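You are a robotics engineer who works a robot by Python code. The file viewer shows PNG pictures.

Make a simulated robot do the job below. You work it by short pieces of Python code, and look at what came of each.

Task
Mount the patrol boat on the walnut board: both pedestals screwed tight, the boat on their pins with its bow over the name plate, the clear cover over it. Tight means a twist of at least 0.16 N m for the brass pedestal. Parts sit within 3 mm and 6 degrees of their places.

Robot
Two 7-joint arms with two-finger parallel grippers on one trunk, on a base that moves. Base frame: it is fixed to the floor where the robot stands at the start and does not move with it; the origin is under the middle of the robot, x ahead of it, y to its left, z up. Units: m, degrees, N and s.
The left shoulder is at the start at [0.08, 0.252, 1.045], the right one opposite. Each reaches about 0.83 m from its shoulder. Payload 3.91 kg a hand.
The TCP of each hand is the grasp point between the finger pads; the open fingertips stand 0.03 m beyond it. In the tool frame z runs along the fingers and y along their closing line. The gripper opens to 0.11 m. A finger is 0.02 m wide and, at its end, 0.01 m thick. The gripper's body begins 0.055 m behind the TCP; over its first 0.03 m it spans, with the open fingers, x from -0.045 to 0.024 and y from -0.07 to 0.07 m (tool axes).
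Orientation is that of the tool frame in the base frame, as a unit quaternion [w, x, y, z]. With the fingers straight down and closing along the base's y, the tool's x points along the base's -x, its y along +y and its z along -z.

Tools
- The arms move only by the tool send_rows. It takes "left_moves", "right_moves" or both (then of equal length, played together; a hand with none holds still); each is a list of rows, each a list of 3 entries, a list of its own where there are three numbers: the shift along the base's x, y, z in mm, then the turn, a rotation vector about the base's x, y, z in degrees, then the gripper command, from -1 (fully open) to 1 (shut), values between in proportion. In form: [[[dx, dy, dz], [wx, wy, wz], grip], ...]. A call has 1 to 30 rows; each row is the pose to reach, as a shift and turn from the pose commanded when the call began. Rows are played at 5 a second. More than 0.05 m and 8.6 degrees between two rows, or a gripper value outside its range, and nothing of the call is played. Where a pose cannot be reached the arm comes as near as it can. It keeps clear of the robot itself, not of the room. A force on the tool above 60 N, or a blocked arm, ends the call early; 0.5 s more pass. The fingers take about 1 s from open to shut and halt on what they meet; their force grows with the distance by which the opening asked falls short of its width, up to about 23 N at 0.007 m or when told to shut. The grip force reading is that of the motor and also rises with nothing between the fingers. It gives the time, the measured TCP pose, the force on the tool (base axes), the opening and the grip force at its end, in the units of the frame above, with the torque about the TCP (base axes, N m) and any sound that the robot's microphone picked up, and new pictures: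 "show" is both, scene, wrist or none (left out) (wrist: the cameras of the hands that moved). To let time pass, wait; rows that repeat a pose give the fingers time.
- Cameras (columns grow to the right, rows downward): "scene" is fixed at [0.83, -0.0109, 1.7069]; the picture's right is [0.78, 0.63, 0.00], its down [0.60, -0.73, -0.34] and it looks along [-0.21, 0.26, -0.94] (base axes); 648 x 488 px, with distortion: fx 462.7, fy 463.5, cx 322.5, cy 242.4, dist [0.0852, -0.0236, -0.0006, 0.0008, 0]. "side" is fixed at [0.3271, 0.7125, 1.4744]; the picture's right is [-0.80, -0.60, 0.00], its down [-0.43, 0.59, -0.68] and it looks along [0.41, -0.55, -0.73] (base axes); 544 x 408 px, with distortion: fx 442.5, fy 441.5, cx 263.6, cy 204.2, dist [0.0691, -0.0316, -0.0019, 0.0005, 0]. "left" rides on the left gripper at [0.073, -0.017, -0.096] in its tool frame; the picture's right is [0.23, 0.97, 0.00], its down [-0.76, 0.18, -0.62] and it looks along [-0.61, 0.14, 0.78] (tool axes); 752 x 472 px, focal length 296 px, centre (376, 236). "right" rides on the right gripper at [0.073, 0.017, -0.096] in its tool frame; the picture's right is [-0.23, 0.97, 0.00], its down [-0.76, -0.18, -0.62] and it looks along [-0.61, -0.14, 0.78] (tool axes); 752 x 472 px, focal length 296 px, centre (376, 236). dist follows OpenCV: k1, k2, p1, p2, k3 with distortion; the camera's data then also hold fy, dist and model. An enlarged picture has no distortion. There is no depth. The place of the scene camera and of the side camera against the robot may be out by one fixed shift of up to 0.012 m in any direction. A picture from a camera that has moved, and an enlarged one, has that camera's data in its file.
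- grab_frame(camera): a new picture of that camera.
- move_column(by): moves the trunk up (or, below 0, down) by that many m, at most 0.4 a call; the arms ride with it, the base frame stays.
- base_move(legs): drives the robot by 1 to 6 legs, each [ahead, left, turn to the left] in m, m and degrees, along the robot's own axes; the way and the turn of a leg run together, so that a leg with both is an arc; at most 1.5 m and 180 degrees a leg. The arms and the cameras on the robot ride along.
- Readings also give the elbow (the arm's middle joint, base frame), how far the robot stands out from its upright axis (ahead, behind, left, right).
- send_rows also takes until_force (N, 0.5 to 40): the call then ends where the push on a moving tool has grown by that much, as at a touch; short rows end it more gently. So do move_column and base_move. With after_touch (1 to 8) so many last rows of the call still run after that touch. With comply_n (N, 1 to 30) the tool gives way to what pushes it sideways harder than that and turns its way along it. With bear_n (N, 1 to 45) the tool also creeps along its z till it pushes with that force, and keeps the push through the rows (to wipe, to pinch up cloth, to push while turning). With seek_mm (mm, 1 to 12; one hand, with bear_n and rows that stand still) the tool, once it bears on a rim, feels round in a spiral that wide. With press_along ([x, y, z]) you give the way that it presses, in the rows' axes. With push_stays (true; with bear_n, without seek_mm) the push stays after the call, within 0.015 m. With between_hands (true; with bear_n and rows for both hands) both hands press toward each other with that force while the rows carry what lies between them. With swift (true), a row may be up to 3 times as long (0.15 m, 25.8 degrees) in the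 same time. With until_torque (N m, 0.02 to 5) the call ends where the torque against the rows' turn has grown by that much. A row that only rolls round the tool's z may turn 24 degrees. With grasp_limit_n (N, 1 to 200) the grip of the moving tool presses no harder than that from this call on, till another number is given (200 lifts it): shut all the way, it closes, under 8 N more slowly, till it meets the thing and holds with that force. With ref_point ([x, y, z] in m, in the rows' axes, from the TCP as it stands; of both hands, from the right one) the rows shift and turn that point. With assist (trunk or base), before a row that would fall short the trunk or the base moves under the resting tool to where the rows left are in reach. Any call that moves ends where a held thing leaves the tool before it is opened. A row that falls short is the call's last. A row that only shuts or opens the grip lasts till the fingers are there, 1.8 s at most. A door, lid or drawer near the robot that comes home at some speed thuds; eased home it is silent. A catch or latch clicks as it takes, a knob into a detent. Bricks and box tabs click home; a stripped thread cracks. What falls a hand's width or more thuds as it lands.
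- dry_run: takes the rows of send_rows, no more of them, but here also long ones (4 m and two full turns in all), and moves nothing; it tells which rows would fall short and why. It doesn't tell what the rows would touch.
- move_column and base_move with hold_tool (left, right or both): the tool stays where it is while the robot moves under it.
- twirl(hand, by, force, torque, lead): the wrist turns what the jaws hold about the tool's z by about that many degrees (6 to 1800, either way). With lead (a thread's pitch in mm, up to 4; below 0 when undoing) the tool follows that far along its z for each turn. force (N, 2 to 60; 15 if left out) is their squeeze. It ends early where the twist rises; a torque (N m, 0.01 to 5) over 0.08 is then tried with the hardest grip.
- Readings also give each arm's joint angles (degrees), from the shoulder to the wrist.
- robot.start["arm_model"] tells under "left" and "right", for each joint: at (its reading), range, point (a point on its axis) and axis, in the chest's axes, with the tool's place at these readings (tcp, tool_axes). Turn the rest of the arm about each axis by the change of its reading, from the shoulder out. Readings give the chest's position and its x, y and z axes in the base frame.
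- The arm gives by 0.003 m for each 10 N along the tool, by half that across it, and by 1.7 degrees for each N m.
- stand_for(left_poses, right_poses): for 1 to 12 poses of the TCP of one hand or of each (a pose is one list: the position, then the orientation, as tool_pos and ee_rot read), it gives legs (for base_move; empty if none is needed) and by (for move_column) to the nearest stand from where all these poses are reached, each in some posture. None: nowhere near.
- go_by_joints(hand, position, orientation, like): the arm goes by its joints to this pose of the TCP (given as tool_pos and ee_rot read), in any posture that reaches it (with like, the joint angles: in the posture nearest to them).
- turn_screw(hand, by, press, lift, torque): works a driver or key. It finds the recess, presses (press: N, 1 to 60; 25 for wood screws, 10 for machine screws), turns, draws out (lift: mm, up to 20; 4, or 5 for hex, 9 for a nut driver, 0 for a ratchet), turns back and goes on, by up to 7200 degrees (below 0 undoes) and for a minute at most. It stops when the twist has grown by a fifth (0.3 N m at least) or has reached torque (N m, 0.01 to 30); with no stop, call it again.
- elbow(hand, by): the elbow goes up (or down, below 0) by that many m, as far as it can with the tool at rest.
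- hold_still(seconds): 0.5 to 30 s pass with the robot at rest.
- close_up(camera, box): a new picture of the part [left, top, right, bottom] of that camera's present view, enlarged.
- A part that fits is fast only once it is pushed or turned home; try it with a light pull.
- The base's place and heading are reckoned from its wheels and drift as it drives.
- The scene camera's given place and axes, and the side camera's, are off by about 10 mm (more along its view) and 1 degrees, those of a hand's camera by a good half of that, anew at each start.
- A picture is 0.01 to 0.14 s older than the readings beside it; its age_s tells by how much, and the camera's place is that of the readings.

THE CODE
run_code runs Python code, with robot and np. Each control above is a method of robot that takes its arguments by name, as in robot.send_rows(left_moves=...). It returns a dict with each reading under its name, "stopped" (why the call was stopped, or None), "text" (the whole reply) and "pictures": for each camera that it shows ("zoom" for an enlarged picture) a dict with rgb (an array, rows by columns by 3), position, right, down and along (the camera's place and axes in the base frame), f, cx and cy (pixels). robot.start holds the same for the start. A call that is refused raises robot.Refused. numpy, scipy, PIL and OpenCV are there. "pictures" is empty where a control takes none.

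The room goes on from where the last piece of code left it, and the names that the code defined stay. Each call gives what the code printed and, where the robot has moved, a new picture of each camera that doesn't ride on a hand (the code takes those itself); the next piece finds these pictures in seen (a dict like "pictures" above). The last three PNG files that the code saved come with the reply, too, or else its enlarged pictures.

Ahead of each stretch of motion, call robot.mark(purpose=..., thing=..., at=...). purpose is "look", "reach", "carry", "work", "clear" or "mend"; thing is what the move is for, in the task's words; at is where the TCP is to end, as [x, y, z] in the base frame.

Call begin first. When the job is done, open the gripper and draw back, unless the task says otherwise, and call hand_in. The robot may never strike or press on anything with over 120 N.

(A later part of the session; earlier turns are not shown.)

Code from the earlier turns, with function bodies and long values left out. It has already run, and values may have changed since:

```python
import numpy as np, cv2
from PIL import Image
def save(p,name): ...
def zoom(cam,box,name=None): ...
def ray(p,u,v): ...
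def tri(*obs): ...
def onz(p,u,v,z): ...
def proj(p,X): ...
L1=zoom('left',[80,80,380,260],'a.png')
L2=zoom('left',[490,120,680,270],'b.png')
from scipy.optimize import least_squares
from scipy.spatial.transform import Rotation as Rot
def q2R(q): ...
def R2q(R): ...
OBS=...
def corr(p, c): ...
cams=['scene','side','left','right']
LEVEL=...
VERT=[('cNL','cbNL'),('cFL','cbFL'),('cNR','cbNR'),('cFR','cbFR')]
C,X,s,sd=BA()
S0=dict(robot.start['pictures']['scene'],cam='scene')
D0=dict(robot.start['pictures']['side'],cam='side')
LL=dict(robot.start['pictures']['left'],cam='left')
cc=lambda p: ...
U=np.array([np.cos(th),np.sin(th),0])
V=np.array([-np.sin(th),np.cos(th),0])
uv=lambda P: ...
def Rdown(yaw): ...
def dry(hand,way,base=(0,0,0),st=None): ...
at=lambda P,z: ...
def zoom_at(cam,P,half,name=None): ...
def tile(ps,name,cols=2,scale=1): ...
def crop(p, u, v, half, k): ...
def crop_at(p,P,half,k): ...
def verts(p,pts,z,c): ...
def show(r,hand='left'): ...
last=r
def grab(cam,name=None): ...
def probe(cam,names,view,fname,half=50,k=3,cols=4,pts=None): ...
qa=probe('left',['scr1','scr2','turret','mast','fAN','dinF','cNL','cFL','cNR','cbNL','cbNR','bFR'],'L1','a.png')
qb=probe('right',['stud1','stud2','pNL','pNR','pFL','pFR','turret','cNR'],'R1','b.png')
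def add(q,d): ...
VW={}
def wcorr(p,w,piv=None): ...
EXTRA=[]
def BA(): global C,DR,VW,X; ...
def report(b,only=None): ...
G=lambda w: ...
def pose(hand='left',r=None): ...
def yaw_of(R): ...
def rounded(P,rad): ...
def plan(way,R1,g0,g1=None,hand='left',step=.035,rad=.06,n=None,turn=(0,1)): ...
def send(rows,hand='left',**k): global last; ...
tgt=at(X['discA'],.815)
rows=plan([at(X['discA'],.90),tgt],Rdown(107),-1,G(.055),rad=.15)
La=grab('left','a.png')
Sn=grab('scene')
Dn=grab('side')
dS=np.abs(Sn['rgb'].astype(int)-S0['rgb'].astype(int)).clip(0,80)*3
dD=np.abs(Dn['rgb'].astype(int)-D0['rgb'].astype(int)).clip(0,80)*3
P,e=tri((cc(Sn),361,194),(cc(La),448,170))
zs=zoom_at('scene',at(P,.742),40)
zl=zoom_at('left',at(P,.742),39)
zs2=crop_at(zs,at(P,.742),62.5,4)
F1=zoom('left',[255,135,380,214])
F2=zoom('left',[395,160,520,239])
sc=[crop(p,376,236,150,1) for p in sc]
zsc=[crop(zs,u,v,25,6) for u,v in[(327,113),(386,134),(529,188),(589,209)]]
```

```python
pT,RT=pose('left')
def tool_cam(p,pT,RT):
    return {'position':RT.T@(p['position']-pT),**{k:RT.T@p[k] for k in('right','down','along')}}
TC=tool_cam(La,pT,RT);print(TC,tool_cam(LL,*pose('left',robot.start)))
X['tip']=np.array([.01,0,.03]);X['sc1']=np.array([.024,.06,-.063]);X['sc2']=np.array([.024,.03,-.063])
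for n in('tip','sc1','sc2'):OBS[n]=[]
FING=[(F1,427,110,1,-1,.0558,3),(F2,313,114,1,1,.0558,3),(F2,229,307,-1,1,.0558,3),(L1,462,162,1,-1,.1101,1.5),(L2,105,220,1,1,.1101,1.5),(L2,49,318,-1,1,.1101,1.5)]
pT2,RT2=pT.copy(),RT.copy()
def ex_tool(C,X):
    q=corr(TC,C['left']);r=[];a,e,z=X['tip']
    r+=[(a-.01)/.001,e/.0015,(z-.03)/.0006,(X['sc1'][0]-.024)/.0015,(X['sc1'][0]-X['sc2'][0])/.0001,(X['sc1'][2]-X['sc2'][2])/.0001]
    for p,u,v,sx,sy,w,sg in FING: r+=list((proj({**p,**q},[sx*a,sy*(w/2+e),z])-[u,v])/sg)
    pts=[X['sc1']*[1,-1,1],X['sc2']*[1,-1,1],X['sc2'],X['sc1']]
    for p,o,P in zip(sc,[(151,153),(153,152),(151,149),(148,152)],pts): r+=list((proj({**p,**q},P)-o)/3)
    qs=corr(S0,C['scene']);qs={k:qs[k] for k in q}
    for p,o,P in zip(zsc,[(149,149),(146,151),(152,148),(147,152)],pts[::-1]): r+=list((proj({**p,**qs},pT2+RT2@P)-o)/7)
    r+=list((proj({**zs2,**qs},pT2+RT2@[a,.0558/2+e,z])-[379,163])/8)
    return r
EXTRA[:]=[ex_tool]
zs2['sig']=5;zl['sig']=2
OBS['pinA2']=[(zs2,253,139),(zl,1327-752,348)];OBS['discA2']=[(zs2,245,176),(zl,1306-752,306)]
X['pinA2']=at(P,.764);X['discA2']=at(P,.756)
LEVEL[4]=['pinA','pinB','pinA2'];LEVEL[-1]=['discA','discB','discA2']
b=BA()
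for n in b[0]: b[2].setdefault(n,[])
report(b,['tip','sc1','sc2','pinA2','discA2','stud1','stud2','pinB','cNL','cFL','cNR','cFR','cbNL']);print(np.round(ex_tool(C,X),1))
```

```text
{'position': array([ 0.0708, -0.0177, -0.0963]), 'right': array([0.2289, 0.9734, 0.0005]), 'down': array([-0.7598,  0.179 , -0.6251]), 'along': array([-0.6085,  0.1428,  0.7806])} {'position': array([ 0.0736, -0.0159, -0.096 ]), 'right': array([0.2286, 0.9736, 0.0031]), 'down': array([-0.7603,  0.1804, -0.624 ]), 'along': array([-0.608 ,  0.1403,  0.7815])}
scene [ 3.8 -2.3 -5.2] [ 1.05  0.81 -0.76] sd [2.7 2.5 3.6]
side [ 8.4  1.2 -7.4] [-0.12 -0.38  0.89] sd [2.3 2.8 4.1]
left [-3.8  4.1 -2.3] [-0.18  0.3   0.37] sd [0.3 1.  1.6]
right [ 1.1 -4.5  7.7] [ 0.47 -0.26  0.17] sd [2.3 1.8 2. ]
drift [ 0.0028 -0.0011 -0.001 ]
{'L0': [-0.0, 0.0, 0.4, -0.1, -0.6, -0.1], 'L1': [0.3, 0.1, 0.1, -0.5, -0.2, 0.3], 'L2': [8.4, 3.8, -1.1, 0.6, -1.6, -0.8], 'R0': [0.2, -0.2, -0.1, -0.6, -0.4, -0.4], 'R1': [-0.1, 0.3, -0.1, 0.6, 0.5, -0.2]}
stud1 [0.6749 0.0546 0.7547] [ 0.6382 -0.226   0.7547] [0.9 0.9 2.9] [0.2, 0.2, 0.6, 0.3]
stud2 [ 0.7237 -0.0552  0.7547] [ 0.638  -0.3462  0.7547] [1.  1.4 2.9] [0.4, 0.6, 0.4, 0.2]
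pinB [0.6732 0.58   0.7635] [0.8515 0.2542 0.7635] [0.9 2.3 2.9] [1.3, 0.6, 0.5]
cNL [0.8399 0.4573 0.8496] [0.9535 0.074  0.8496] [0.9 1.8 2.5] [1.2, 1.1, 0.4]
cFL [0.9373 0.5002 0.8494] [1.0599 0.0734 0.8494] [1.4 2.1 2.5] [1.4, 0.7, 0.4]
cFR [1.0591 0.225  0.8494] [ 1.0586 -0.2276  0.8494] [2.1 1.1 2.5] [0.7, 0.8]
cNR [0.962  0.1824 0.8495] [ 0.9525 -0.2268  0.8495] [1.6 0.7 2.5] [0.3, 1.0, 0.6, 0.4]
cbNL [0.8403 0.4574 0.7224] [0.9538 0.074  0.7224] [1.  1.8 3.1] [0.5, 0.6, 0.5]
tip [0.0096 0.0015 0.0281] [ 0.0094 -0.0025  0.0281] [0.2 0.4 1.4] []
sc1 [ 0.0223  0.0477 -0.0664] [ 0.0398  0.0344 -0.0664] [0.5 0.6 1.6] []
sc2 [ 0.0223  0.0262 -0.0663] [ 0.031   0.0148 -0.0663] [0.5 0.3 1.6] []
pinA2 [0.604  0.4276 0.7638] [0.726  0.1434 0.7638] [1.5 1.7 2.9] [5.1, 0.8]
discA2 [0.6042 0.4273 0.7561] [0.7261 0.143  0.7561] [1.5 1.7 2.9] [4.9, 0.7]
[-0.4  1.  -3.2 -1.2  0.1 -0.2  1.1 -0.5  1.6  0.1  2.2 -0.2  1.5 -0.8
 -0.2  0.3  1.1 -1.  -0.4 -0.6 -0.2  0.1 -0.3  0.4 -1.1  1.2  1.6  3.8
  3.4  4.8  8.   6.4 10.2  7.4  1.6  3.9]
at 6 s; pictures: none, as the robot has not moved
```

```python
print(last['text'])
r=robot.grab_frame(camera='left');print(r['text'],r.keys())
print(S0['position'],Sn['position'],zs['position'],La['position'],zl['position'],F1['position'])
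print('nominal cam',pT+RT@[.073,-.017,-.096])
print('L1',qa['scr1']['position'],np.array([0.8181, 0.1661, 1.0025])+q2R([0,-.001,1,.001])@[.073,-.017,-.096])
print('R1',qb['stud1']['position'],np.array([0.6739, -0.1826, 1.0341])+q2R([0,0,1,0])@[.073,.017,-.096])
print('scene ped',onz(cc(zs2),245,176,.7561),'left ped',onz(cc(zl),554,306,.7561),onz(zl,554,306,.7561))
for p,o in zip(zsc,[(149,149),(146,151),(152,148),(147,152)]): print(RT.T@(onz(cc(p),*o,pT[2]+.065)-pT))
print(RT.T@(onz(cc(zs2),379,163,pT[2]-.03)-pT))
print({k:zl[k] for k in('f','cx','cy')},{k:F2[k] for k in('f','cx','cy')},onz(cc(F2),1232-752,118,.7561))
```

```text
time: 6.2
left_tool_pos: [0.6501, 0.4395, 0.8154]
left_ee_rot: [0.0, 0.805, -0.594, 0.0]
left_ft_force: [0.1, 0.2, -0.1]
left_torque: [0.01, 0.0, 0.0]
left_opening: 0.0558
left_gripper_force: 0.0
left_joint angles: [119.8, 92.1, -94.2, 125.8, -94.4, 83.8, -38.8]
left_elbow: [0.3809, 0.5845, 1.0428]
right_tool_pos: [0.6738, -0.1826, 1.0344]
right_ee_rot: [0.0, 0.0, 1.0, 0.0]
right_ft_force: [-0.3, 0.5, -0.2]
right_torque: [0.01, 0.01, 0.02]
right_opening: 0.1102
right_gripper_force: 0.2
right_joint angles: [133.3, 43.2, -66.6, 121.3, -66.7, 111.2, -96.0]
right_elbow: [0.6199, -0.4614, 1.1026]
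left joints allow a turn about the tool's z of: [130.0, -210.0]
trunk travel left (down, up): [-0.306, 0.208]
robot x, y, heading: [0.2795, 0.0012, -0.2]
stands out: [0.441, 0.315, 0.652, 0.533]
chest position: [0.3464, -0.002, 1.0556]
chest axes: [[0.8361, 0.0005, -0.5486], [-0.0006, 1.0, 0.0], [0.5486, 0.0003, 0.8361]]
taken dict_keys(['stopped', 'text', 'taken', 'pictures'])
[ 0.83   -0.0109  1.7069] [ 0.83   -0.0109  1.7069] [ 0.83   -0.0109  1.7069] [0.6879 0.3771 0.9117] [0.6879 0.3771 0.9117] [0.6879 0.3771 0.9117]
nominal cam [0.6879 0.3748 0.9114]
L1 [0.7443 0.1496 1.0981] [0.7451 0.1488 1.0985]
R1 [ 0.6028 -0.1658  1.1284] [ 0.6009 -0.1656  1.1301]
scene ped [0.6061 0.4287 0.7561] left ped [0.5946 0.4236 0.7561] [0.5965 0.4189 0.7561]
[ 0.0202  0.049  -0.065 ]
[ 0.0201  0.0283 -0.065 ]
[ 0.0201 -0.0225 -0.065 ]
[ 0.02   -0.0431 -0.065 ]
[0.0061 0.0318 0.03  ]
{'f': 1779.7, 'cx': -42.1, 'cy': 645.1} {'f': 1767.4, 'cx': -110.9, 'cy': 454.1} [0.5947 0.4237 0.7561]
at 6 s; pictures: none, as the robot has not moved
```

```python
print(zs['age_s'],zl['age_s'])
last=robot.hold_still(seconds=0.5);show(last)
zs_b=zoom_at('scene',at(P,.742),40);zl_b=zoom_at('left',at(P,.742),39);zl_b['view']='L2'
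print({k:zl_b[k] for k in('f','cx','cy','position')},{k:zs_b[k] for k in('f','cx','cy')},{k:zs[k] for k in('f','cx','cy')})
tile([zs_b,zl_b],'b.png');grab('left','a.png')
```

```text
0.107 0.029
t 6.8 stopped: None pos [0.6501 0.4395 0.8153] F [0.9, -0.3, 0.4] T [0.0, -0.01, -0.02] open 0.0558 grip 0.0 J [119.8, 92.1, -94.2, 125.8, -94.5, 83.8, -38.9]
{'f': 1790.1, 'cx': -59.7, 'cy': 647.5, 'position': array([0.6877, 0.3771, 0.9115])} {'f': 2834.0, 'cx': 95.2, 'cy': 532.3} {'f': 2834.0, 'cx': 95.2, 'cy': 526.5}
at 7 s; pictures: scene, side, b.png, a.png
```

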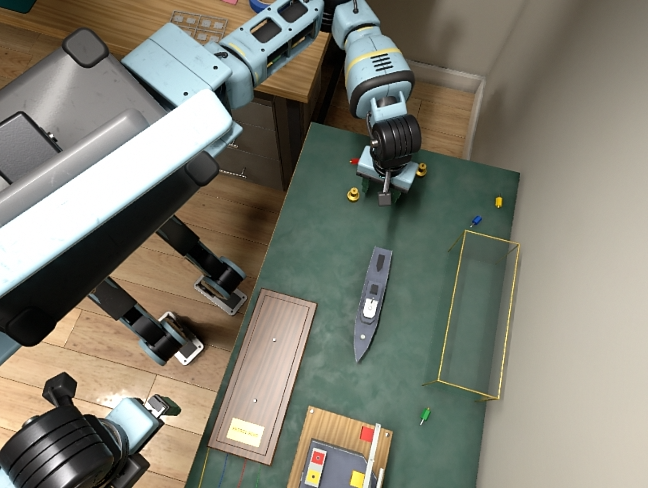

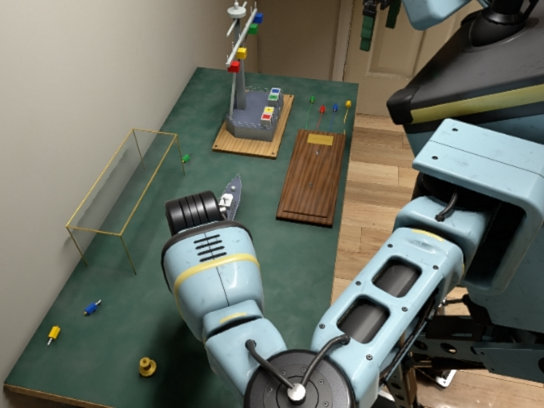

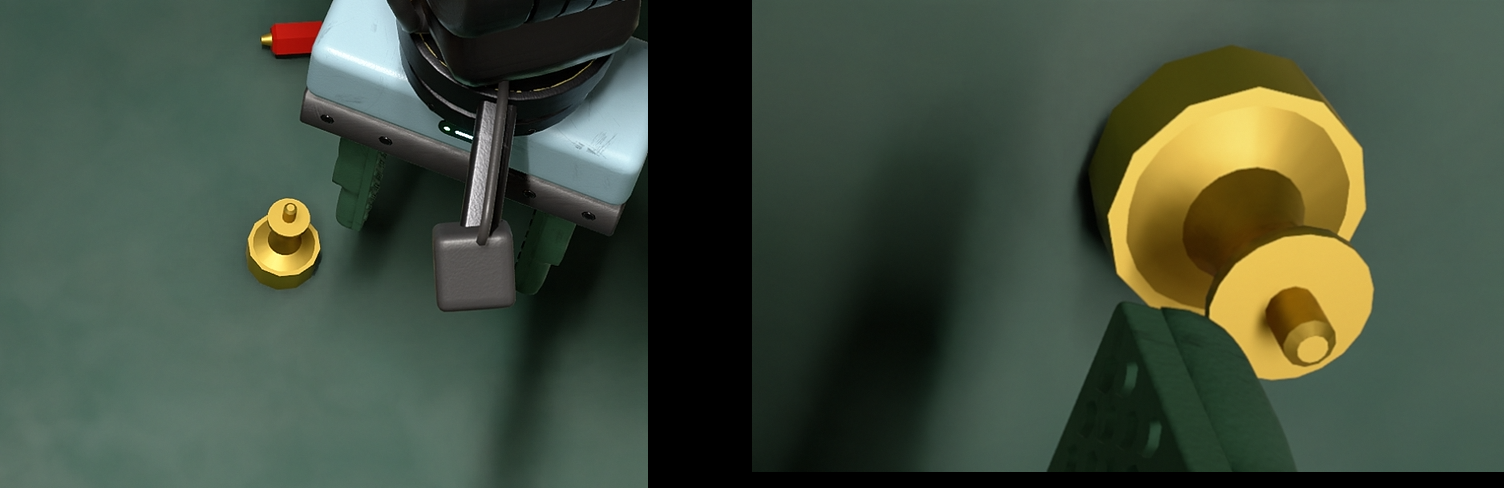

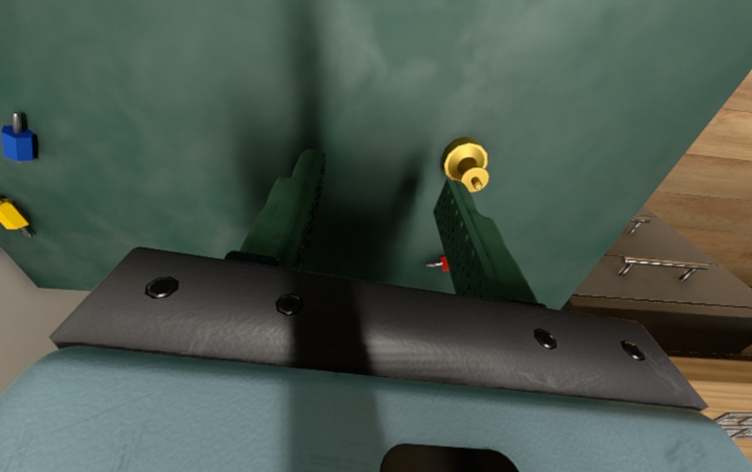

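```python
TC={'position':np.array([.073,-.017,-.096]),'right':np.array([.2275,.9738,0]),'down':np.array([-.761,.178,-.624]),'along':np.array([-.6075,.142,.7815])}
zs_b['sig']=1.3;zl_b['sig']=2
OBS['pinA2']=[(zs_b,290.5,207)];OBS['pinA2'].append((zl_b,1312-752,349));OBS['discA2']=[(zs_b,289,217),(zl_b,1291-752,307)]
X['pinA2']=np.array([.5946,.4236,.764]);X['discA2']=np.array([.5946,.4236,.756]);X['dT2']=np.zeros(3);OBS['dT2']=[]
def ex_tool(C,X):
    q=corr(TC,C['left']);r=[];a,e,z=X['tip'];pt=pT2+X['dT2']
    r+=[(a-.01)/.001,e/.0015,(z-.03)/.001,(X['sc1'][0]-.024)/.0015,(X['sc1'][0]-X['sc2'][0])/.0001,(X['sc1'][2]-X['sc2'][2])/.0001,*(X['dT2']/.001)]
    for p,u,v,sx,sy,w,sg in FING: r+=list((proj({**p,**q},[sx*a,sy*(w/2+e),z])-[u,v])/sg)
    pts=[X['sc1']*[1,-1,1],X['sc2']*[1,-1,1],X['sc2'],X['sc1']]
    for p,o,P in zip(sc,[(151,153),(153,152),(151,149),(148,152)],pts): r+=list((proj({**p,**q},P)-o)/3)
    qs=corr(S0,C['scene']);qs={k:qs[k] for k in q}
    for p,o,P in zip(zsc,[(149,149),(146,151),(152,148),(147,152)],pts[::-1]): r+=list((proj({**p,**qs},pt+RT2@P)-o)/5)
    r+=list((proj({**zs2,**qs},pt+RT2@[a,.0558/2+e,z])-[379,163])/6)
    return r
EXTRA[:]=[ex_tool]
import inspect
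VS=np.array([.001]*3+[.0015]*3)
def BA():
    global C,X,VW,DR
    names=list(OBS);X0=np.array([X[n] for n in names])
    views=sorted({p['view'] for n in names for p,_,_ in OBS[n] if p.get('view') and p['cam'] in('left','right')});nv=len(views);o=27+6*nv
    def unpack(x): return {c:x[6*i:6*i+6] for i,c in enumerate(cams)},x[24:27],{v:x[27+6*i:33+6*i] for i,v in enumerate(views)},dict(zip(names,x[o:].reshape(-1,3)))
    def res(x,detail=False):
        C,DR,VW,X=unpack(x);r=[];cache={};det={n:[] for n in names}
        for c in cams:
            s=np.array([.01,.01,.015,.015,.015,.015]) if c in('scene','side') else np.array([.004,.004,.006,.008,.008,.008])
            r+=list(C[c]/s)
        r+=list(DR/[.004,.004,.004])
        for v in views: r+=list(VW[v]/VS)
        for n in names:
            for p,u,v in OBS[n]:
                key=(p['cam'],p.get('view'))
                if key not in cache:
                    q=corr(p,C[p['cam']])
                    if key[1] in VW: q=wcorr(q,VW[key[1]])
                    if key[1] in('L0','R0'): q=wcorr(q,np.array([DR[0],DR[1],0,0,0,DR[2]]),np.zeros(3))
                    cache[key]={k:q[k] for k in('position','right','down','along')}
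                e=(proj({**p,**cache[key]},X[n])-[u,v])/p.get('sig',1.0);r+=list(e)
                if detail: det[n].append(np.round(np.linalg.norm(e),1))
        for g in LEVEL:
            zz=np.array([X[n][2] for n in g]);r+=list((zz-zz.mean())/.0003)
        for a,b in VERT: r+=list((X[a]-X[b])[:2]/.0005)
        for f in EXTRA: r+=list(np.atleast_1d(f(C,X)))
        return det if detail else np.array(r)
    x0=np.r_[np.concatenate([C[c] for c in cams]),np.zeros(3+6*nv),X0.ravel()]
    s=least_squares(res,x0,loss='soft_l1',f_scale=2,x_scale=.01,max_nfev=25)
    sd=np.sqrt(np.diag(np.linalg.inv(s.jac.T@s.jac)))
    C,DR,VW,Xn=unpack(s.x);X.update(Xn);det=res(s.x,True)
    for i,c in enumerate(cams): print(c,np.round(C[c][:3]*1000,1),np.round(np.degrees(C[c][3:]),2),'sd',np.round(sd[6*i:6*i+3]*1000,1))
    print('drift',DR);print({v:np.round(w*1000,1).tolist() for v,w in VW.items()})
    return names,sd[o:].reshape(-1,3),det
b=BA()
report(b,['tip','sc1','sc2','dT2','pinA2','discA2','stud1','stud2','pinB','cNL','cFL','cNR','cFR','cbNL']);print(np.round(ex_tool(C,X),1))
def intool(p): return {**p,**corr(TC,C['left'])}
def bytool(p,r=None):
    q=intool(p);pT,RT=pose('left',r);q['position']=pT+RT@q['position']
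    for k in('right','down','along'):q[k]=RT@q[k]
    return q
print(onz(bytool(zl_b),539,307,X['discA2'][2]))
verts(zl_b,[(356,216),(381,153),(439,105),(508,87),(573,101),(611,149),(614,210),(363,274)],X['discA2'][2]-.022,X['discA2'])
```

```text
scene [ 4.2  0.9 -6.5] [ 1.07  0.88 -0.69] sd [2.5 2.2 3.5]
side [ 4.3  2.7 -6.2] [-0.12 -0.25  0.96] sd [2.2 2.5 3.8]
left [-4.2  4.6  1.6] [-0.13  0.16  0.43] sd [0.2 0.7 1. ]
right [-0.2 -4.7 11.4] [ 0.5  -0.31  0.27] sd [2.4 1.9 1.9]
drift [ 0.0018 -0.0011 -0.0009]
{'L0': [-0.1, 0.1, 0.4, 0.5, -0.0, -0.2], 'L1': [0.3, -0.2, -0.2, -0.8, 0.0, 0.2], 'L2': [0.1, -0.8, -0.3, -0.3, -0.1, 0.1], 'R0': [0.2, -0.2, -0.1, -0.3, -0.1, 0.0], 'R1': [-0.3, 0.2, -0.2, 0.3, 0.4, -0.2]}
stud1 [0.6772 0.0536 0.75  ] [ 0.64   -0.2279  0.75  ] [0.9 1.2 2.3] [0.3, 0.2, 0.5, 0.3]
stud2 [ 0.7261 -0.0568  0.7499] [ 0.6395 -0.3486  0.7499] [1.  1.6 2.3] [0.6, 0.7, 0.3, 0.2]
pinB [0.6766 0.5811 0.759 ] [0.855  0.2538 0.759 ] [1.  1.9 2.2] [0.5, 0.7, 0.7]
cNL [0.8438 0.4576 0.8451] [0.9572 0.0727 0.8451] [0.9 1.5 1.9] [0.6, 1.1, 0.5]
cFL [0.9416 0.5005 0.8449] [1.0639 0.0718 0.8449] [1.2 1.7 1.9] [0.7, 0.7, 0.2]
cFR [1.0636 0.2238 0.8449] [ 1.0621 -0.2305  0.8449] [1.8 1.1 2. ] [0.2, 1.0]
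cNR [0.9659 0.1814 0.8451] [ 0.9557 -0.2292  0.8451] [1.4 0.9 1.9] [0.3, 0.7, 0.3, 0.3]
cbNL [0.8441 0.4577 0.7174] [0.9575 0.0726 0.7174] [0.9 1.5 2.5] [0.7, 0.5, 0.4]
tip [0.0097 0.001  0.0298] [ 0.0093 -0.003   0.0298] [0.1 0.2 1. ] []
sc1 [ 0.0232  0.0461 -0.0644] [ 0.04    0.0326 -0.0644] [0.4 0.2 1.2] []
sc2 [ 0.0232  0.0253 -0.0644] [ 0.0315  0.0136 -0.0644] [0.4 0.1 1.2] []
pinA2 [0.5927 0.4266 0.7591] [0.7153 0.147  0.7591] [1.2 1.2 2.2] [0.4, 0.1]
discA2 [0.5931 0.4262 0.7515] [0.7155 0.1466 0.7515] [1.2 1.2 2.2] [0.1, 0.0]
dT2 [-0.0003  0.0008  0.0004] [0.     0.0009 0.0004] [0.7 0.8 1. ] []
[-0.3  0.7 -0.2 -0.6 -0.   0.  -0.3  0.8  0.4  0.2  0.2 -0.3 -0.3  0.3
  0.6 -0.2 -0.1 -0.6 -0.1  0.4 -0.2  0.2 -0.3 -0.2  0.1 -0.1 -0.1  0.1
  0.5  0.1 -0.   0.1  0.3 -0.2 -0.2  0.3  0.2 -0.5  0.1]
[0.593  0.4245 0.7515]
[0.5928 0.4273 0.0143] [1. 1. 0. 1. 1. 1. 1. 1.]
at 7 s; pictures: none, as the robot has not moved
```

```python
gA=np.array([.593,.425,.753])
robot.mark(purpose='reach',thing='brass pedestal',at=gA.tolist())
rows=plan([at(gA,.805),gA],Rdown(106),G(.055),step=.02,rad=.015)
send(rows)
La=grab('left','a.png')
ql=zoom('left',[300,105,490,265],'b.png');ql['cam']='left';ql['view']='L3'
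print(proj(cc(ql),X['pinA2']),proj(cc(ql),X['discA2']))
```

```text
t 8.6 stopped: None pos [0.5909 0.4266 0.7522] F [-0.5, -0.4, 0.1] T [-0.03, -0.02, 0.04] open 0.0558 grip 0.1 J [116.3, 97.9, -105.6, 134.4, -105.7, 73.4, -35.6]
  > left joints allow a turn about the tool's z of: [130.0, -200.0]
[332.2317 372.7801] [330.5878 335.7052]
at 9 s; pictures: scene, side, a.png, b.png
```

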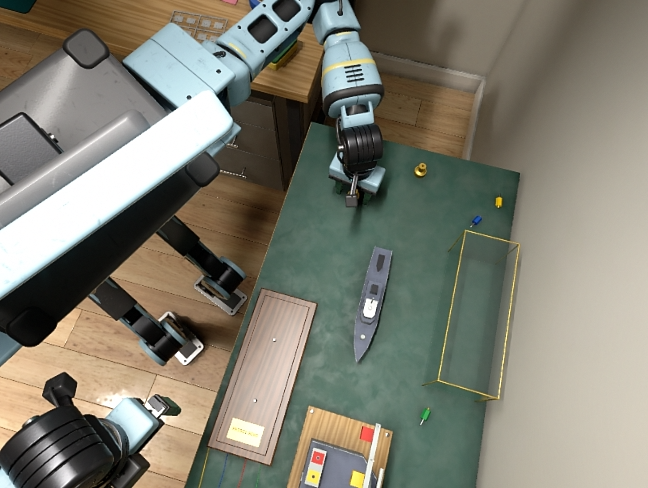

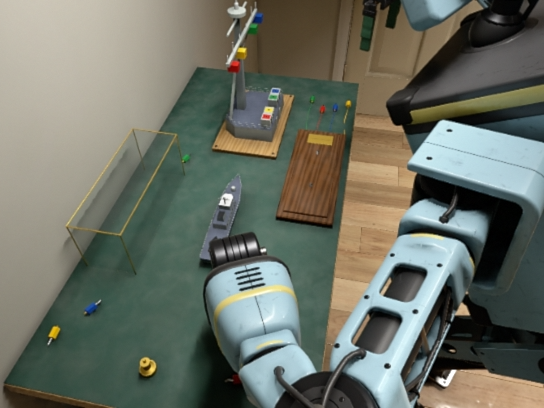

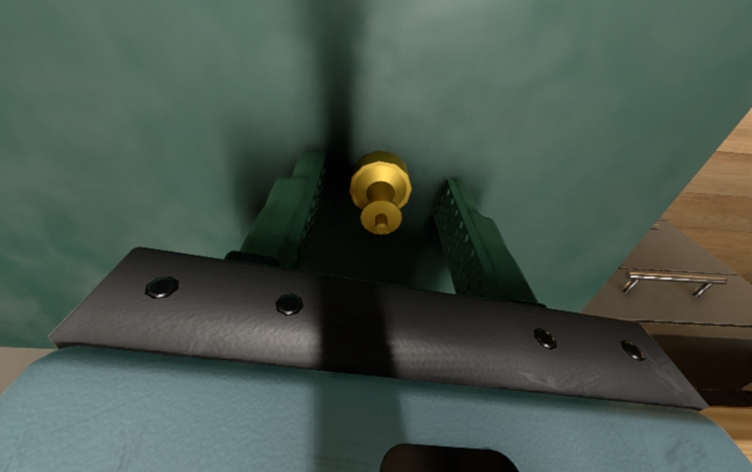

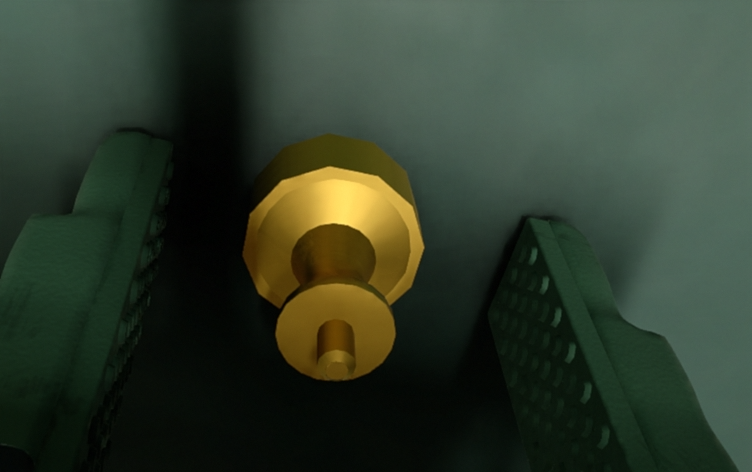

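```python
def fit_ped(p,pin,disc,top,bot=(),R=.0143):
    q=intool(p)
    def res(x):
        r=list(proj(q,[x[0],x[1],x[2]-x[3]-.0076])-pin)+list(proj(q,[x[0],x[1],x[2]-x[3]])-disc)+[(x[3]-.0221)/.0003]
        for u,v in top: r.append((np.linalg.norm(onz(q,u,v,x[2])[:2]-x[:2])-R)*7000)
        return r
    s=least_squares(res,[0,0,.02,.022],x_scale=.001);x=s.x
    ang=[np.degrees(np.arctan2(*(onz(q,u,v,x[2])[:2]-x[:2])[::-1]))%30 for u,v in top]
    print('ped in tool (foot top) mm',np.round(x*1000,2),'res',np.round(s.fun,1),'ang',np.round(ang,0))
    for (u,v),(ut,vt) in zip(bot,top):
        T=onz(q,ut,vt,x[2]);print(' h',least_squares(lambda h:proj(q,T+[0,0,h[0]])-[u,v],[.012],x_scale=.001).x)
    return x
x=fit_ped(ql,(337,370),(336,332),[(330,166),(379,176),(282,180),(413,207),(425,248),(250,214),(243,255),(258,293)],[(329,134),(374,142),(283,148)])
pT,RT=pose();print(ql['position']-(pT+RT@TC['position']))
```

```text
ped in tool (foot top) mm [ 0.98 -1.79 22.03 22.24] res [ 0.5 -2.1  0.3  2.   0.5  0.   0.2  0.3 -0.6  0.2 -0.1 -1.  -0.1] ang [15. 15. 15. 15. 15. 14. 15. 15.]
 h [0.0117]
 h [0.0123]
 h [0.0114]
[-0.0005 -0.0002 -0.0013]
at 9 s; pictures: none, as the robot has not moved
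```

```python
d=(RT@np.array([1.0,-1.8,2.0])).tolist()
send([[d,[0,0,0],G(.05)],[d,[0,0,0],G(.04)],[d,[0,0,0],1]])
ql=zoom('left',[300,105,490,265],'b.png');ql['cam']='left'
```

```text
t 9.7 stopped: None pos [0.596  0.4239 0.7508] F [0.0, 0.2, 1.1] T [-0.02, -0.02, -0.02] open 0.0266 grip 22.7 J [116.2, 97.2, -105.6, 134.0, -105.8, 73.2, -35.2]
  > left joints allow a turn about the tool's z of: [130.0, -200.0]
at 10 s; pictures: scene, side, b.png
```

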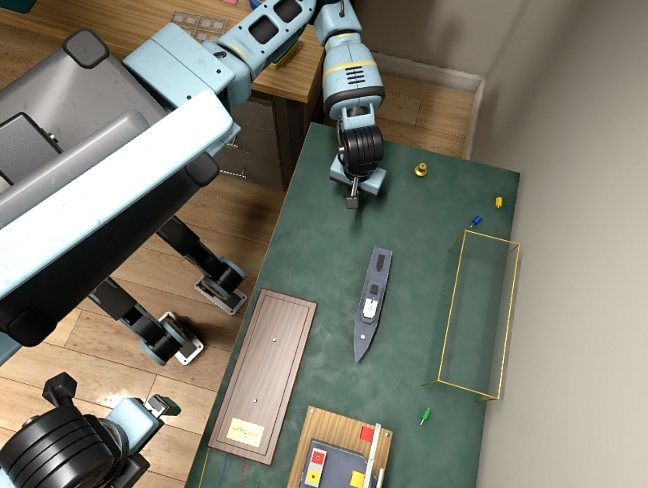

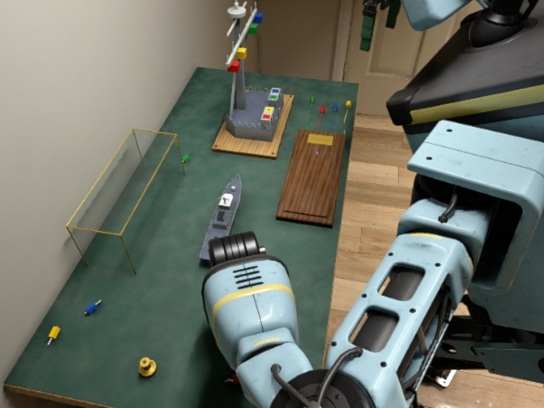

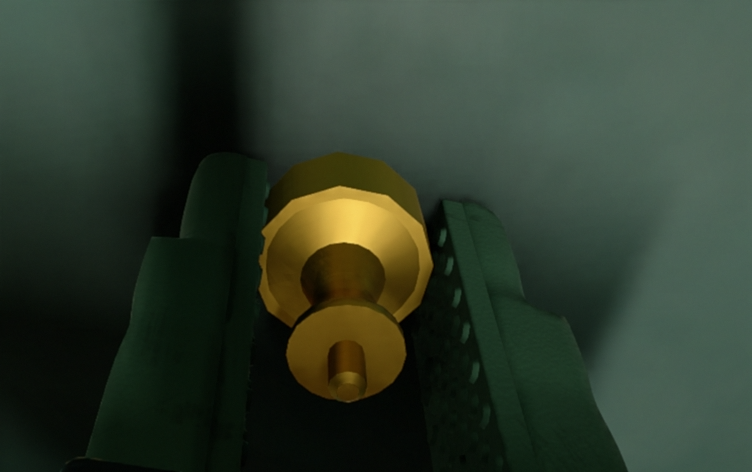

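```python
xA=fit_ped(ql,(348,391),(346,353),[(341,186),(390,196),(292,200),(424,227),(433,268),(261,235)],[(340,152),(385,161),(293,167)])
W=lambda u,v,z:U*u+V*v+np.array([0,0,z])
def Rtilt(yaw,tilt): return Rot.from_euler('z',yaw,degrees=True).as_matrix()@Rot.from_euler('y',-tilt,degrees=True).as_matrix()@np.diag([-1.,1,-1])
print({n:uv(X[n]) for n in('iNR','bNR','pNR','pNL','iNL')})
ztop=X['iNR'][2]
Rr=Rtilt(50,50);tipR=W(.598,-.425,ztop);print(Rr)
tcpR=tipR-Rr@np.array([.009,0,.03]);print(tcpR)
s2=X['stud2'];hovL=at(s2,s2[2]+.032+.014)-Rdown(106)[:,0]*.018
pL,_=pose()
n=22
rl=plan([at(pL,.83),at(hovL,.825)+V*.03,hovL],None,1,n=n,rad=.06)
pR,_=pose('right')
rr=plan([tcpR+[-.035,-.05,.10],tcpR+[0,0,.010]],Rr,-1,G(.004),hand='right',n=n,rad=.08)
print(robot.dry_run(left_moves=rl,right_moves=rr)['text'])
```

```text
ped in tool (foot top) mm [-1.22  0.22 20.81 22.24] res [ 0.7 -1.8  0.9  1.5  0.5  0.1  0.7  0.2  0.5 -0.6 -1.9] ang [15. 15. 15. 16. 16. 14.]
 h [0.012]
 h [0.0122]
 h [0.0114]
{'iNR': array([ 0.5895, -0.4345,  0.738 ]), 'bNR': array([ 0.5751, -0.4492,  0.7317]), 'pNR': array([ 0.6069, -0.4248,  0.7399]), 'pNL': array([ 0.6072, -0.3889,  0.74  ]), 'iNL': array([ 0.5915, -0.1416,  0.7381])}
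[[-0.4132 -0.766   0.4924]
 [-0.4924  0.6428  0.5868]
 [-0.766   0.     -0.6428]]
[ 0.7084 -0.1566  0.7641]
right hand would fall short: row 11, 12, 13, 14, 15, 16, 17, 18 (row 11: joint 4 at its end (1 is at the shoulder); short by 0.012 m and 3.0 degrees; another posture of the arm reaches the last pose; with assist the robot looks for a place from which the rows are in reach)
at 10 s; pictures: scene, side
```

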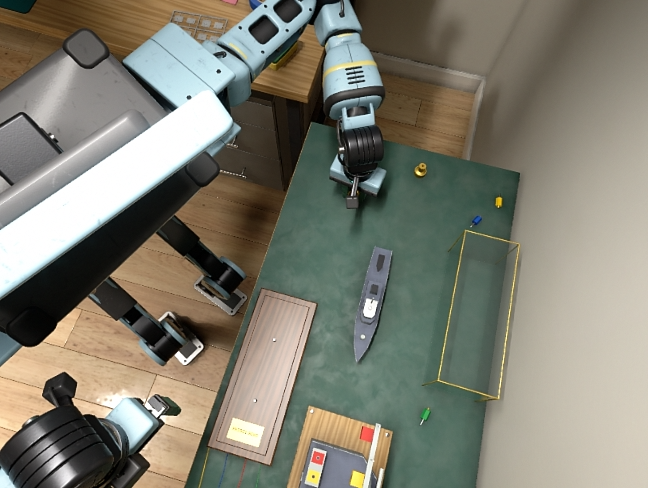

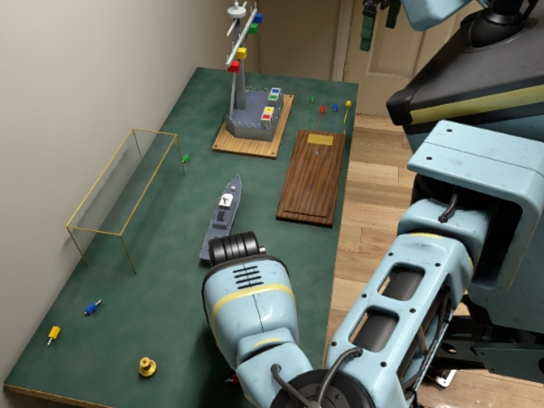

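```python
Rr=Rtilt(62,50);tcpR=tipR-Rr@np.array([.009,0,.03])
rr=plan([tcpR+[0,-.05,.10],tcpR+[0,0,.010]],Rr,-1,G(.004),hand='right',n=n,rad=.08)
t=robot.dry_run(left_moves=rl,right_moves=rr)['text'];print(t)
if t.startswith('every'):
    robot.mark(purpose='carry',thing='brass pedestal',at=hovL.tolist())
    last=robot.send_rows(left_moves=rl,right_moves=rr);print(last['text'])
    La=grab('left','a.png');Ra=grab('right','b.png')
```

```text
every row is in reach
time: 14.4
left_tool_pos: [0.7183, -0.0388, 0.7974]
left_ee_rot: [-0.003, 0.797, -0.604, -0.001]
left_ft_force: [0.8, -0.3, -0.3]
left_torque: [0.0, 0.0, -0.02]
left_opening: 0.0266
left_gripper_force: 23.3
left_joint angles: [120.4, 7.7, -96.6, 98.7, -94.1, 83.7, 17.2]
left_elbow: [0.6952, 0.2668, 1.0219]
right_tool_pos: [0.7128, -0.1576, 0.7745]
right_ee_rot: [0.362, -0.466, 0.777, 0.219]
right_ft_force: [-0.5, -0.7, 0.7]
right_torque: [0.02, -0.02, -0.04]
right_opening: 0.0041
right_gripper_force: 0.1
right_joint angles: [91.3, 67.4, -85.1, 131.2, -121.1, 29.9, -172.8]
right_elbow: [0.497, -0.5486, 0.9659]
left joints allow a turn about the tool's z of: [190.0, -150.0]
right joints allow a turn about the tool's z of: [360.0, -50.0]
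trunk travel left (down, up): [-0.306, 0.208]
robot x, y, heading: [0.2795, 0.0012, -0.2]
stands out: [0.496, 0.315, 0.325, 0.614]
chest position: [0.3468, -0.0006, 1.0547]
chest axes: [[0.8357, 0.0005, -0.5491], [-0.0006, 1.0, 0.0], [0.5491, 0.0003, 0.8357]]
at 14 s; pictures: scene, side, a.png, b.png
```

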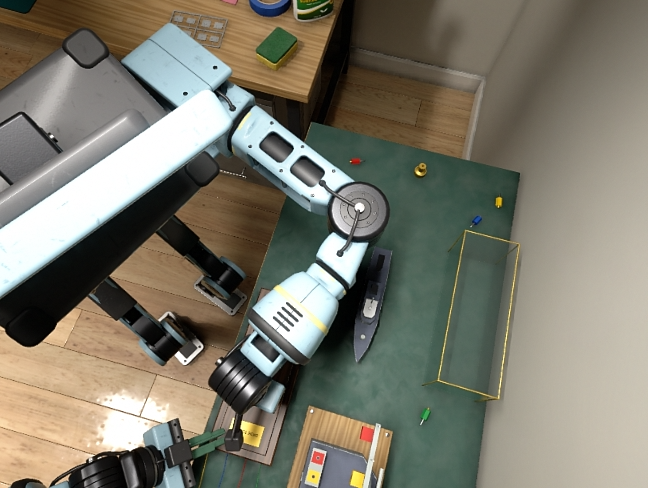

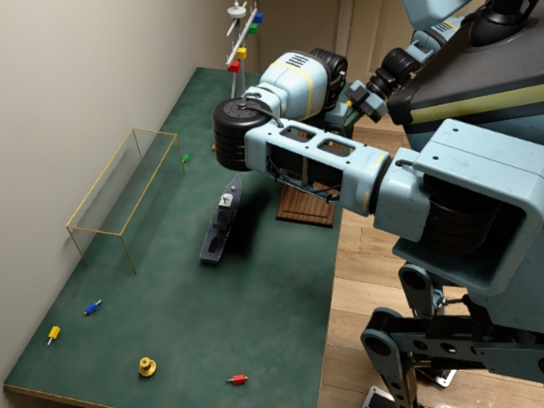

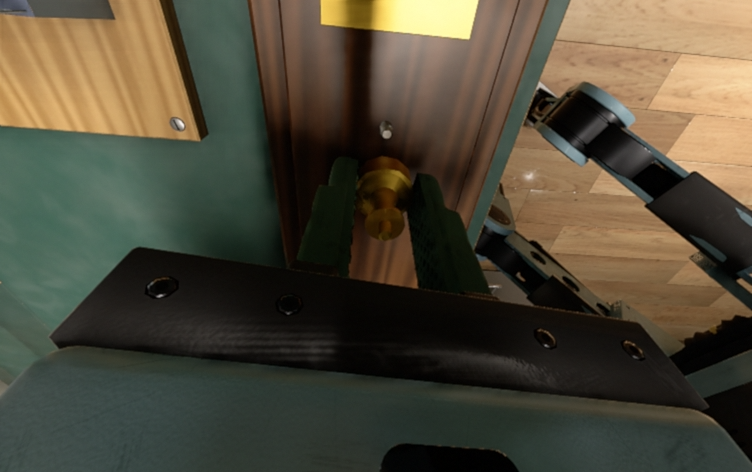

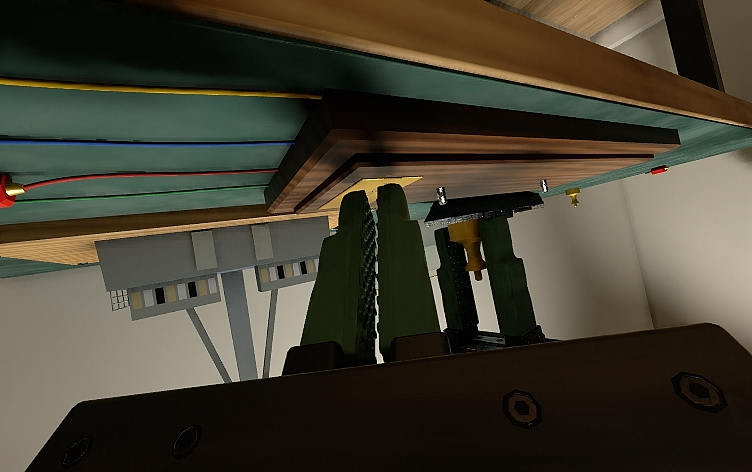

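```python
ql=zoom('left',[290,110,490,250],'a.png');ql['cam']='left';ql['view']='L4'
qr=zoom('right',[410,175,570,290],'b.png');qr['cam']='right';qr['view']='R2'
print(proj(cc(ql),X['stud2']),proj(cc(qr),X['stud2']),proj(cc(qr),X['stud1']))
qa=probe('left',['scr1','stud2','pNL','pFL'],'L4','c1.png',half=75,k=2)
qb=probe('right',['stud1','stud2','pinB','pNL'],'R2','c2.png',half=100,k=1.5)
tile([np.array(Image.open('c1.png')),np.array(Image.open('c2.png'))],'c.png',1)
save(ql,'a.png');save(qr,'b.png')
```

```text
[371.1864  69.4394] [182.5049 101.1972] [605.7737  58.3538]
at 14 s; pictures: c.png, a.png, b.png
```

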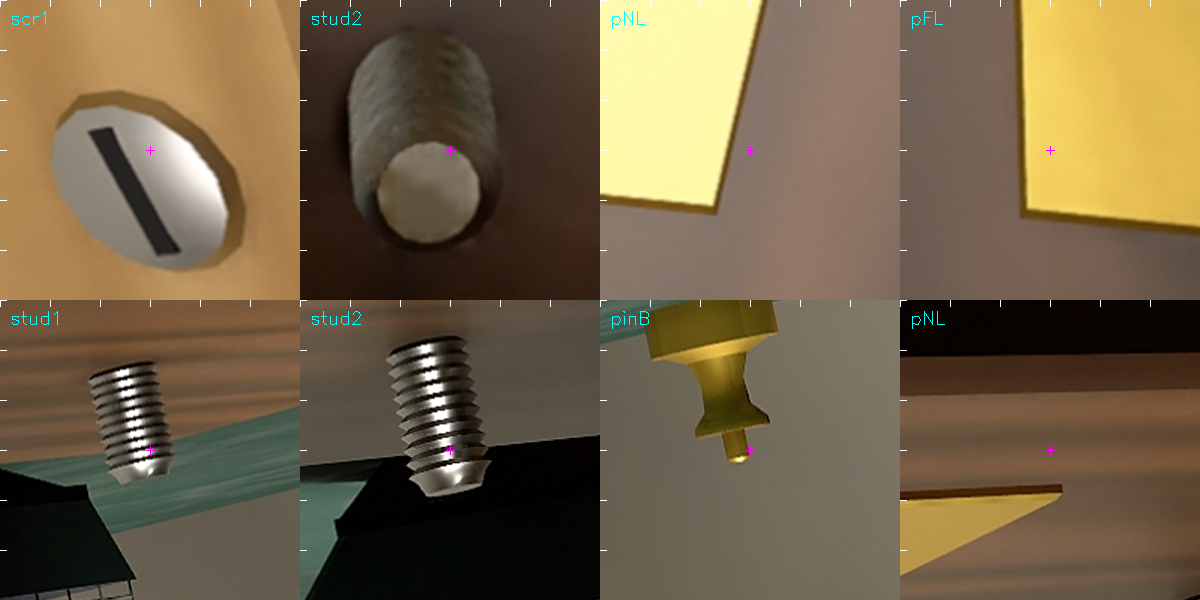

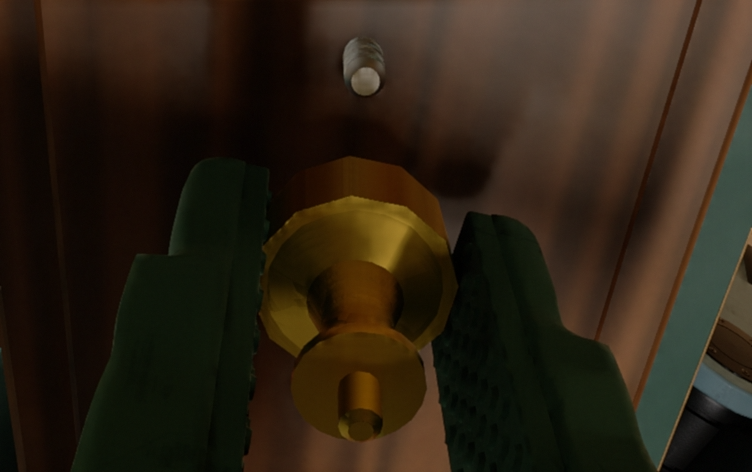

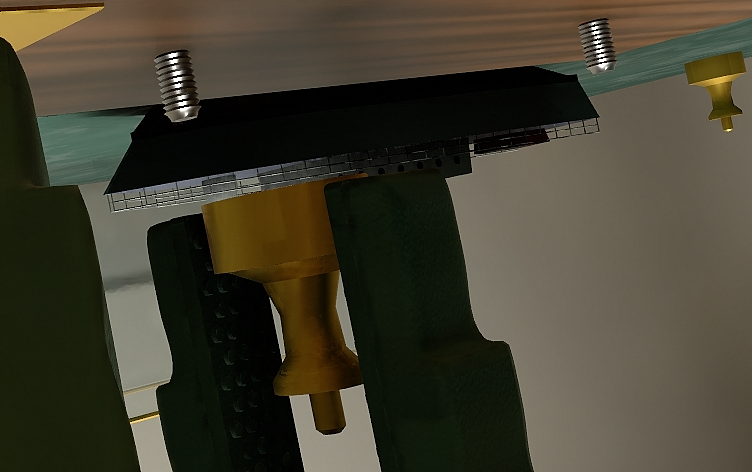

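```python
add(qa,{'scr1':(139,189),'stud2':(428,193),'pNL':(715,210),'pFL':(1024,214)})
add(qb,{'stud1':(141,481),'stud2':(452,492),'pinB':(739,463),'pNL':(1062,492)})
ql['sig']=2;qr['sig']=2
OBS['hpin']=[(ql,361,428),(qr,331,434)];X['hpin']=tri((cc(ql),361,428),(cc(qr),331,434))[0]
b=BA();report(b,['hpin','stud1','stud2','pinB','pNL','iNR','cbNL'])
cv=lambda p:wcorr(cc(p),VW[p['view']]) if p.get('view') in VW else cc(p)
xA=fit_ped(ql,(361,428),(359,386),[(353,196),(408,206),(297,212),(446,243),(456,288),(263,250)],[(351,156),(402,167),(298,173)])
pT,RT=pose()
print('tri: stud-pin',X['stud2']-X['hpin'],RT.T@(X['stud2']-X['hpin']))
c=cv(ql);q=intool(ql);A1=np.stack([c[k] for k in('right','down','along')],1);A2=np.stack([q[k] for k in('right','down','along')],1)
for n in('stud2','hpin'): print(n,'in tool',q['position']+A2@A1.T@(X[n]-c['position']))
print(RT,pose('right')[0]+pose('right')[1]@[.009,0,.03],tipR)
```

```text
scene [ 4.2  0.7 -3.9] [ 1.08  0.9  -0.66] sd [2.4 2.1 2.2]
side [ 3.7  1.4 -3.6] [-0.14 -0.23  0.99] sd [2.1 2.3 2.5]
left [-4.1  4.9  1.3] [-0.11  0.13  0.45] sd [0.2 0.7 1. ]
right [ 0.4 -5.1 12. ] [ 0.56 -0.19  0.36] sd [1.1 1.4 1.5]
drift [ 0.0031 -0.0008 -0.0008]
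{'L0': [-0.2, 0.2, 0.4, 1.0, 0.0, -0.3], 'L1': [0.3, 0.2, -0.3, -0.4, -0.0, 0.2], 'L2': [0.0, -0.9, -0.2, -0.3, -0.0, 0.2], 'L4': [-0.4, -0.3, 0.5, -0.1, 0.0, -0.0], 'R0': [0.4, -0.3, 0.1, -0.7, -0.6, -0.0], 'R1': [0.0, 0.5, -0.2, 0.4, 0.2, -0.5], 'R2': [0.0, -0.2, -0.5, -0.6, 0.3, 0.5]}
stud1 [0.6774 0.0545 0.7518] [ 0.6405 -0.2272  0.7518] [0.6 0.7 1.3] [0.4, 0.3, 0.7, 0.2, 0.4]
stud2 [ 0.7258 -0.0556  0.7519] [ 0.6397 -0.3474  0.7519] [0.6 0.8 1.3] [0.3, 1.2, 0.5, 0.3, 0.3, 0.8]
pinB [0.677  0.5799 0.7608] [0.8549 0.2525 0.7608] [0.8 1.3 1.3] [0.5, 0.7, 0.6, 0.2]
pNL [ 0.7127 -0.1051  0.7414] [ 0.6075 -0.3872  0.7414] [0.7 0.8 1.3] [0.9, 1.7, 0.8, 0.4, 0.1, 0.7]
iNR [ 0.7154 -0.1537  0.7397] [ 0.59   -0.4327  0.7397] [0.9 1.  1.4] [0.4, 1.1, 1.0]
cbNL [0.8438 0.4568 0.7193] [0.9568 0.072  0.7193] [0.8 1.1 1.4] [0.7, 0.4, 0.4]
hpin [ 0.7185 -0.0385  0.8081] [ 0.64   -0.3288  0.8081] [0.7 0.8 1.3] [0.5, 0.7]
ped in tool (foot top) mm [-1.86  0.41 21.78 22.43] res [ 0.4 -1.7  0.4  1.1  1.1  0.   1.7  0.1 -0.2 -1.4 -2. ] ang [15. 15. 14. 16. 15. 14.]
 h [0.0125]
 h [0.0121]
 h [0.012]
tri: stud-pin [ 0.0073 -0.0171 -0.0562] [ 0.0188 -0.0022  0.0561]
stud2 in tool [ 0.0192 -0.0026  0.0442]
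hpin in tool [ 0.0006 -0.0003 -0.0119]
[[ 0.2704 -0.9627  0.002 ]
 [-0.9627 -0.2704  0.006 ]
 [-0.0052 -0.0036 -1.    ]] [ 0.7208 -0.1424  0.7483] [ 0.7195 -0.1434  0.738 ]
at 14 s; pictures: none, as the robot has not moved
```

```python
dS2=(X['stud2']-X['hpin'])*1000
pR,_=pose('right')
robot.mark(purpose='work',thing='walnut board',at=(pR-[0,0,.0086]).tolist())
g=G(.004)
send([[[0,0,-3],[0,0,0],g],[[0,0,-5],[0,0,0],g],[[0,0,-6],[0,0,0],g]],hand='right',bear_n=12,press_along=[0,0,-1],push_stays=True)
pL,_=pose()
robot.mark(purpose='carry',thing='brass pedestal',at=at(X['stud2'],.783).tolist())
send([[[dS2[0]*f,dS2[1]*f,-11*h],[0,0,0],1] for f,h in((.35,.1),(.8,.4),(1,.8),(1,1))])
qr=zoom('right',[400,165,540,280],'b.png');qr['cam']='right';qr['view']='R3'
Ra=grab('right','a.png')
```

```text
t 15.5 stopped: None pos [ 0.7127 -0.1562  0.7665] F [0.5, 0.3, 18.2] T [0.29, -0.16, 0.01] open 0.0041 grip 0.0 J [89.6, 67.2, -85.2, 130.3, -122.7, 27.6, -173.2]
  > right joints allow a turn about the tool's z of: [360.0, -50.0]
t 16.7 stopped: None pos [ 0.7262 -0.0561  0.7856] F [-1.1, 0.5, -0.9] T [0.02, -0.03, 0.02] open 0.0266 grip 22.8 J [119.1, 4.6, -97.2, 93.9, -94.9, 82.9, 15.6]
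  > left joints allow a turn about the tool's z of: [180.0, -170.0]
at 17 s; pictures: scene, side, b.png, a.png
```

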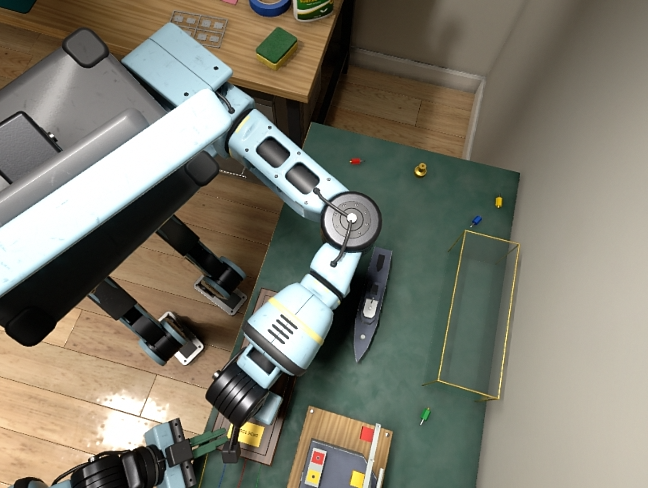

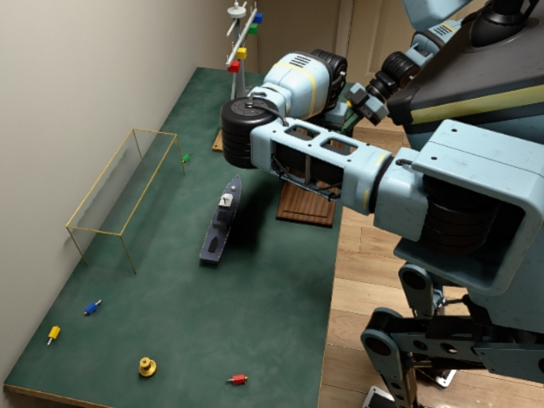

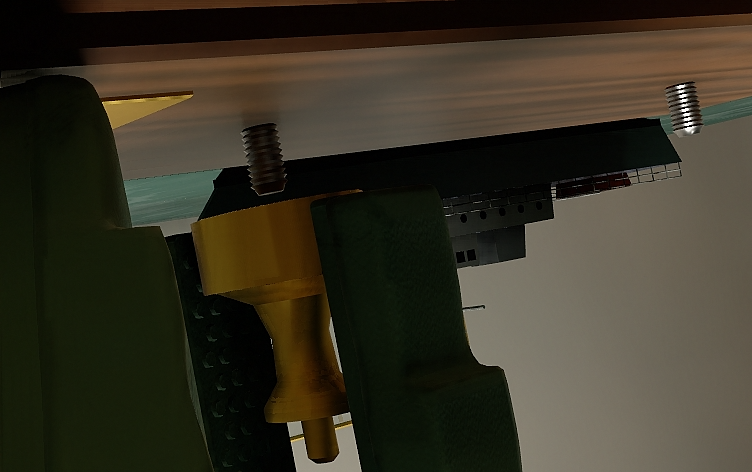

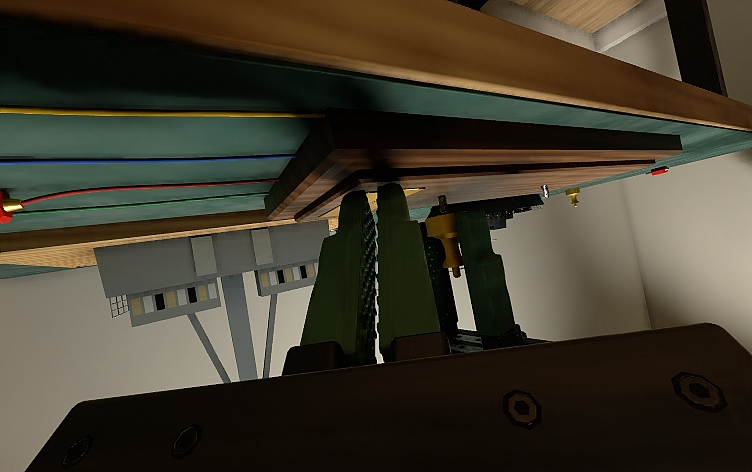

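```python
c=cc(qr)
def lateral(c,uv1,uv2,P):
    # horizontal offset (across the view) of point 2 against point 1, at the range of P
    out=[]
    for u,v in(uv1,uv2):
        o,d=ray(c,u,v);out.append(o+d*np.linalg.norm((P-o)[:2])/np.linalg.norm(d[:2]))
    return (out[1]-out[0])*1000
off=lateral(c,(270,193),(324,462),X['stud2']);print(off)
dx,dy=-off[:2]*.7
robot.mark(purpose='carry',thing='brass pedestal',at=at(X['stud2'],.778).tolist())
send([[[dx,dy,-k],[0,0,0],1] for k in np.arange(1,13.1,1.)],until_force=5)
qr=zoom('right',[400,165,540,280],'b.png');qr['cam']='right'
```

```text
[-0.3372  0.1404 44.7107]
t 19.3 stopped: stopped in row 11 (left hand): the force on the tool changed by as much as was asked; the commanded pose now lies on the row's line, as far along as the tool got pos [ 0.7266 -0.0559  0.7759] F [1.2, -0.4, -0.9] T [0.0, -0.01, 0.02] open 0.0266 grip 22.7 J [118.3, 4.4, -97.9, 93.6, -95.8, 82.2, 15.6]
  > left joints allow a turn about the tool's z of: [180.0, -170.0]
  > stopped in row 11 (left hand): the force on the tool changed by as much as was asked; the commanded pose now lies on the row's line, as far along as the tool got
at 19 s; pictures: scene, side, b.png
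```

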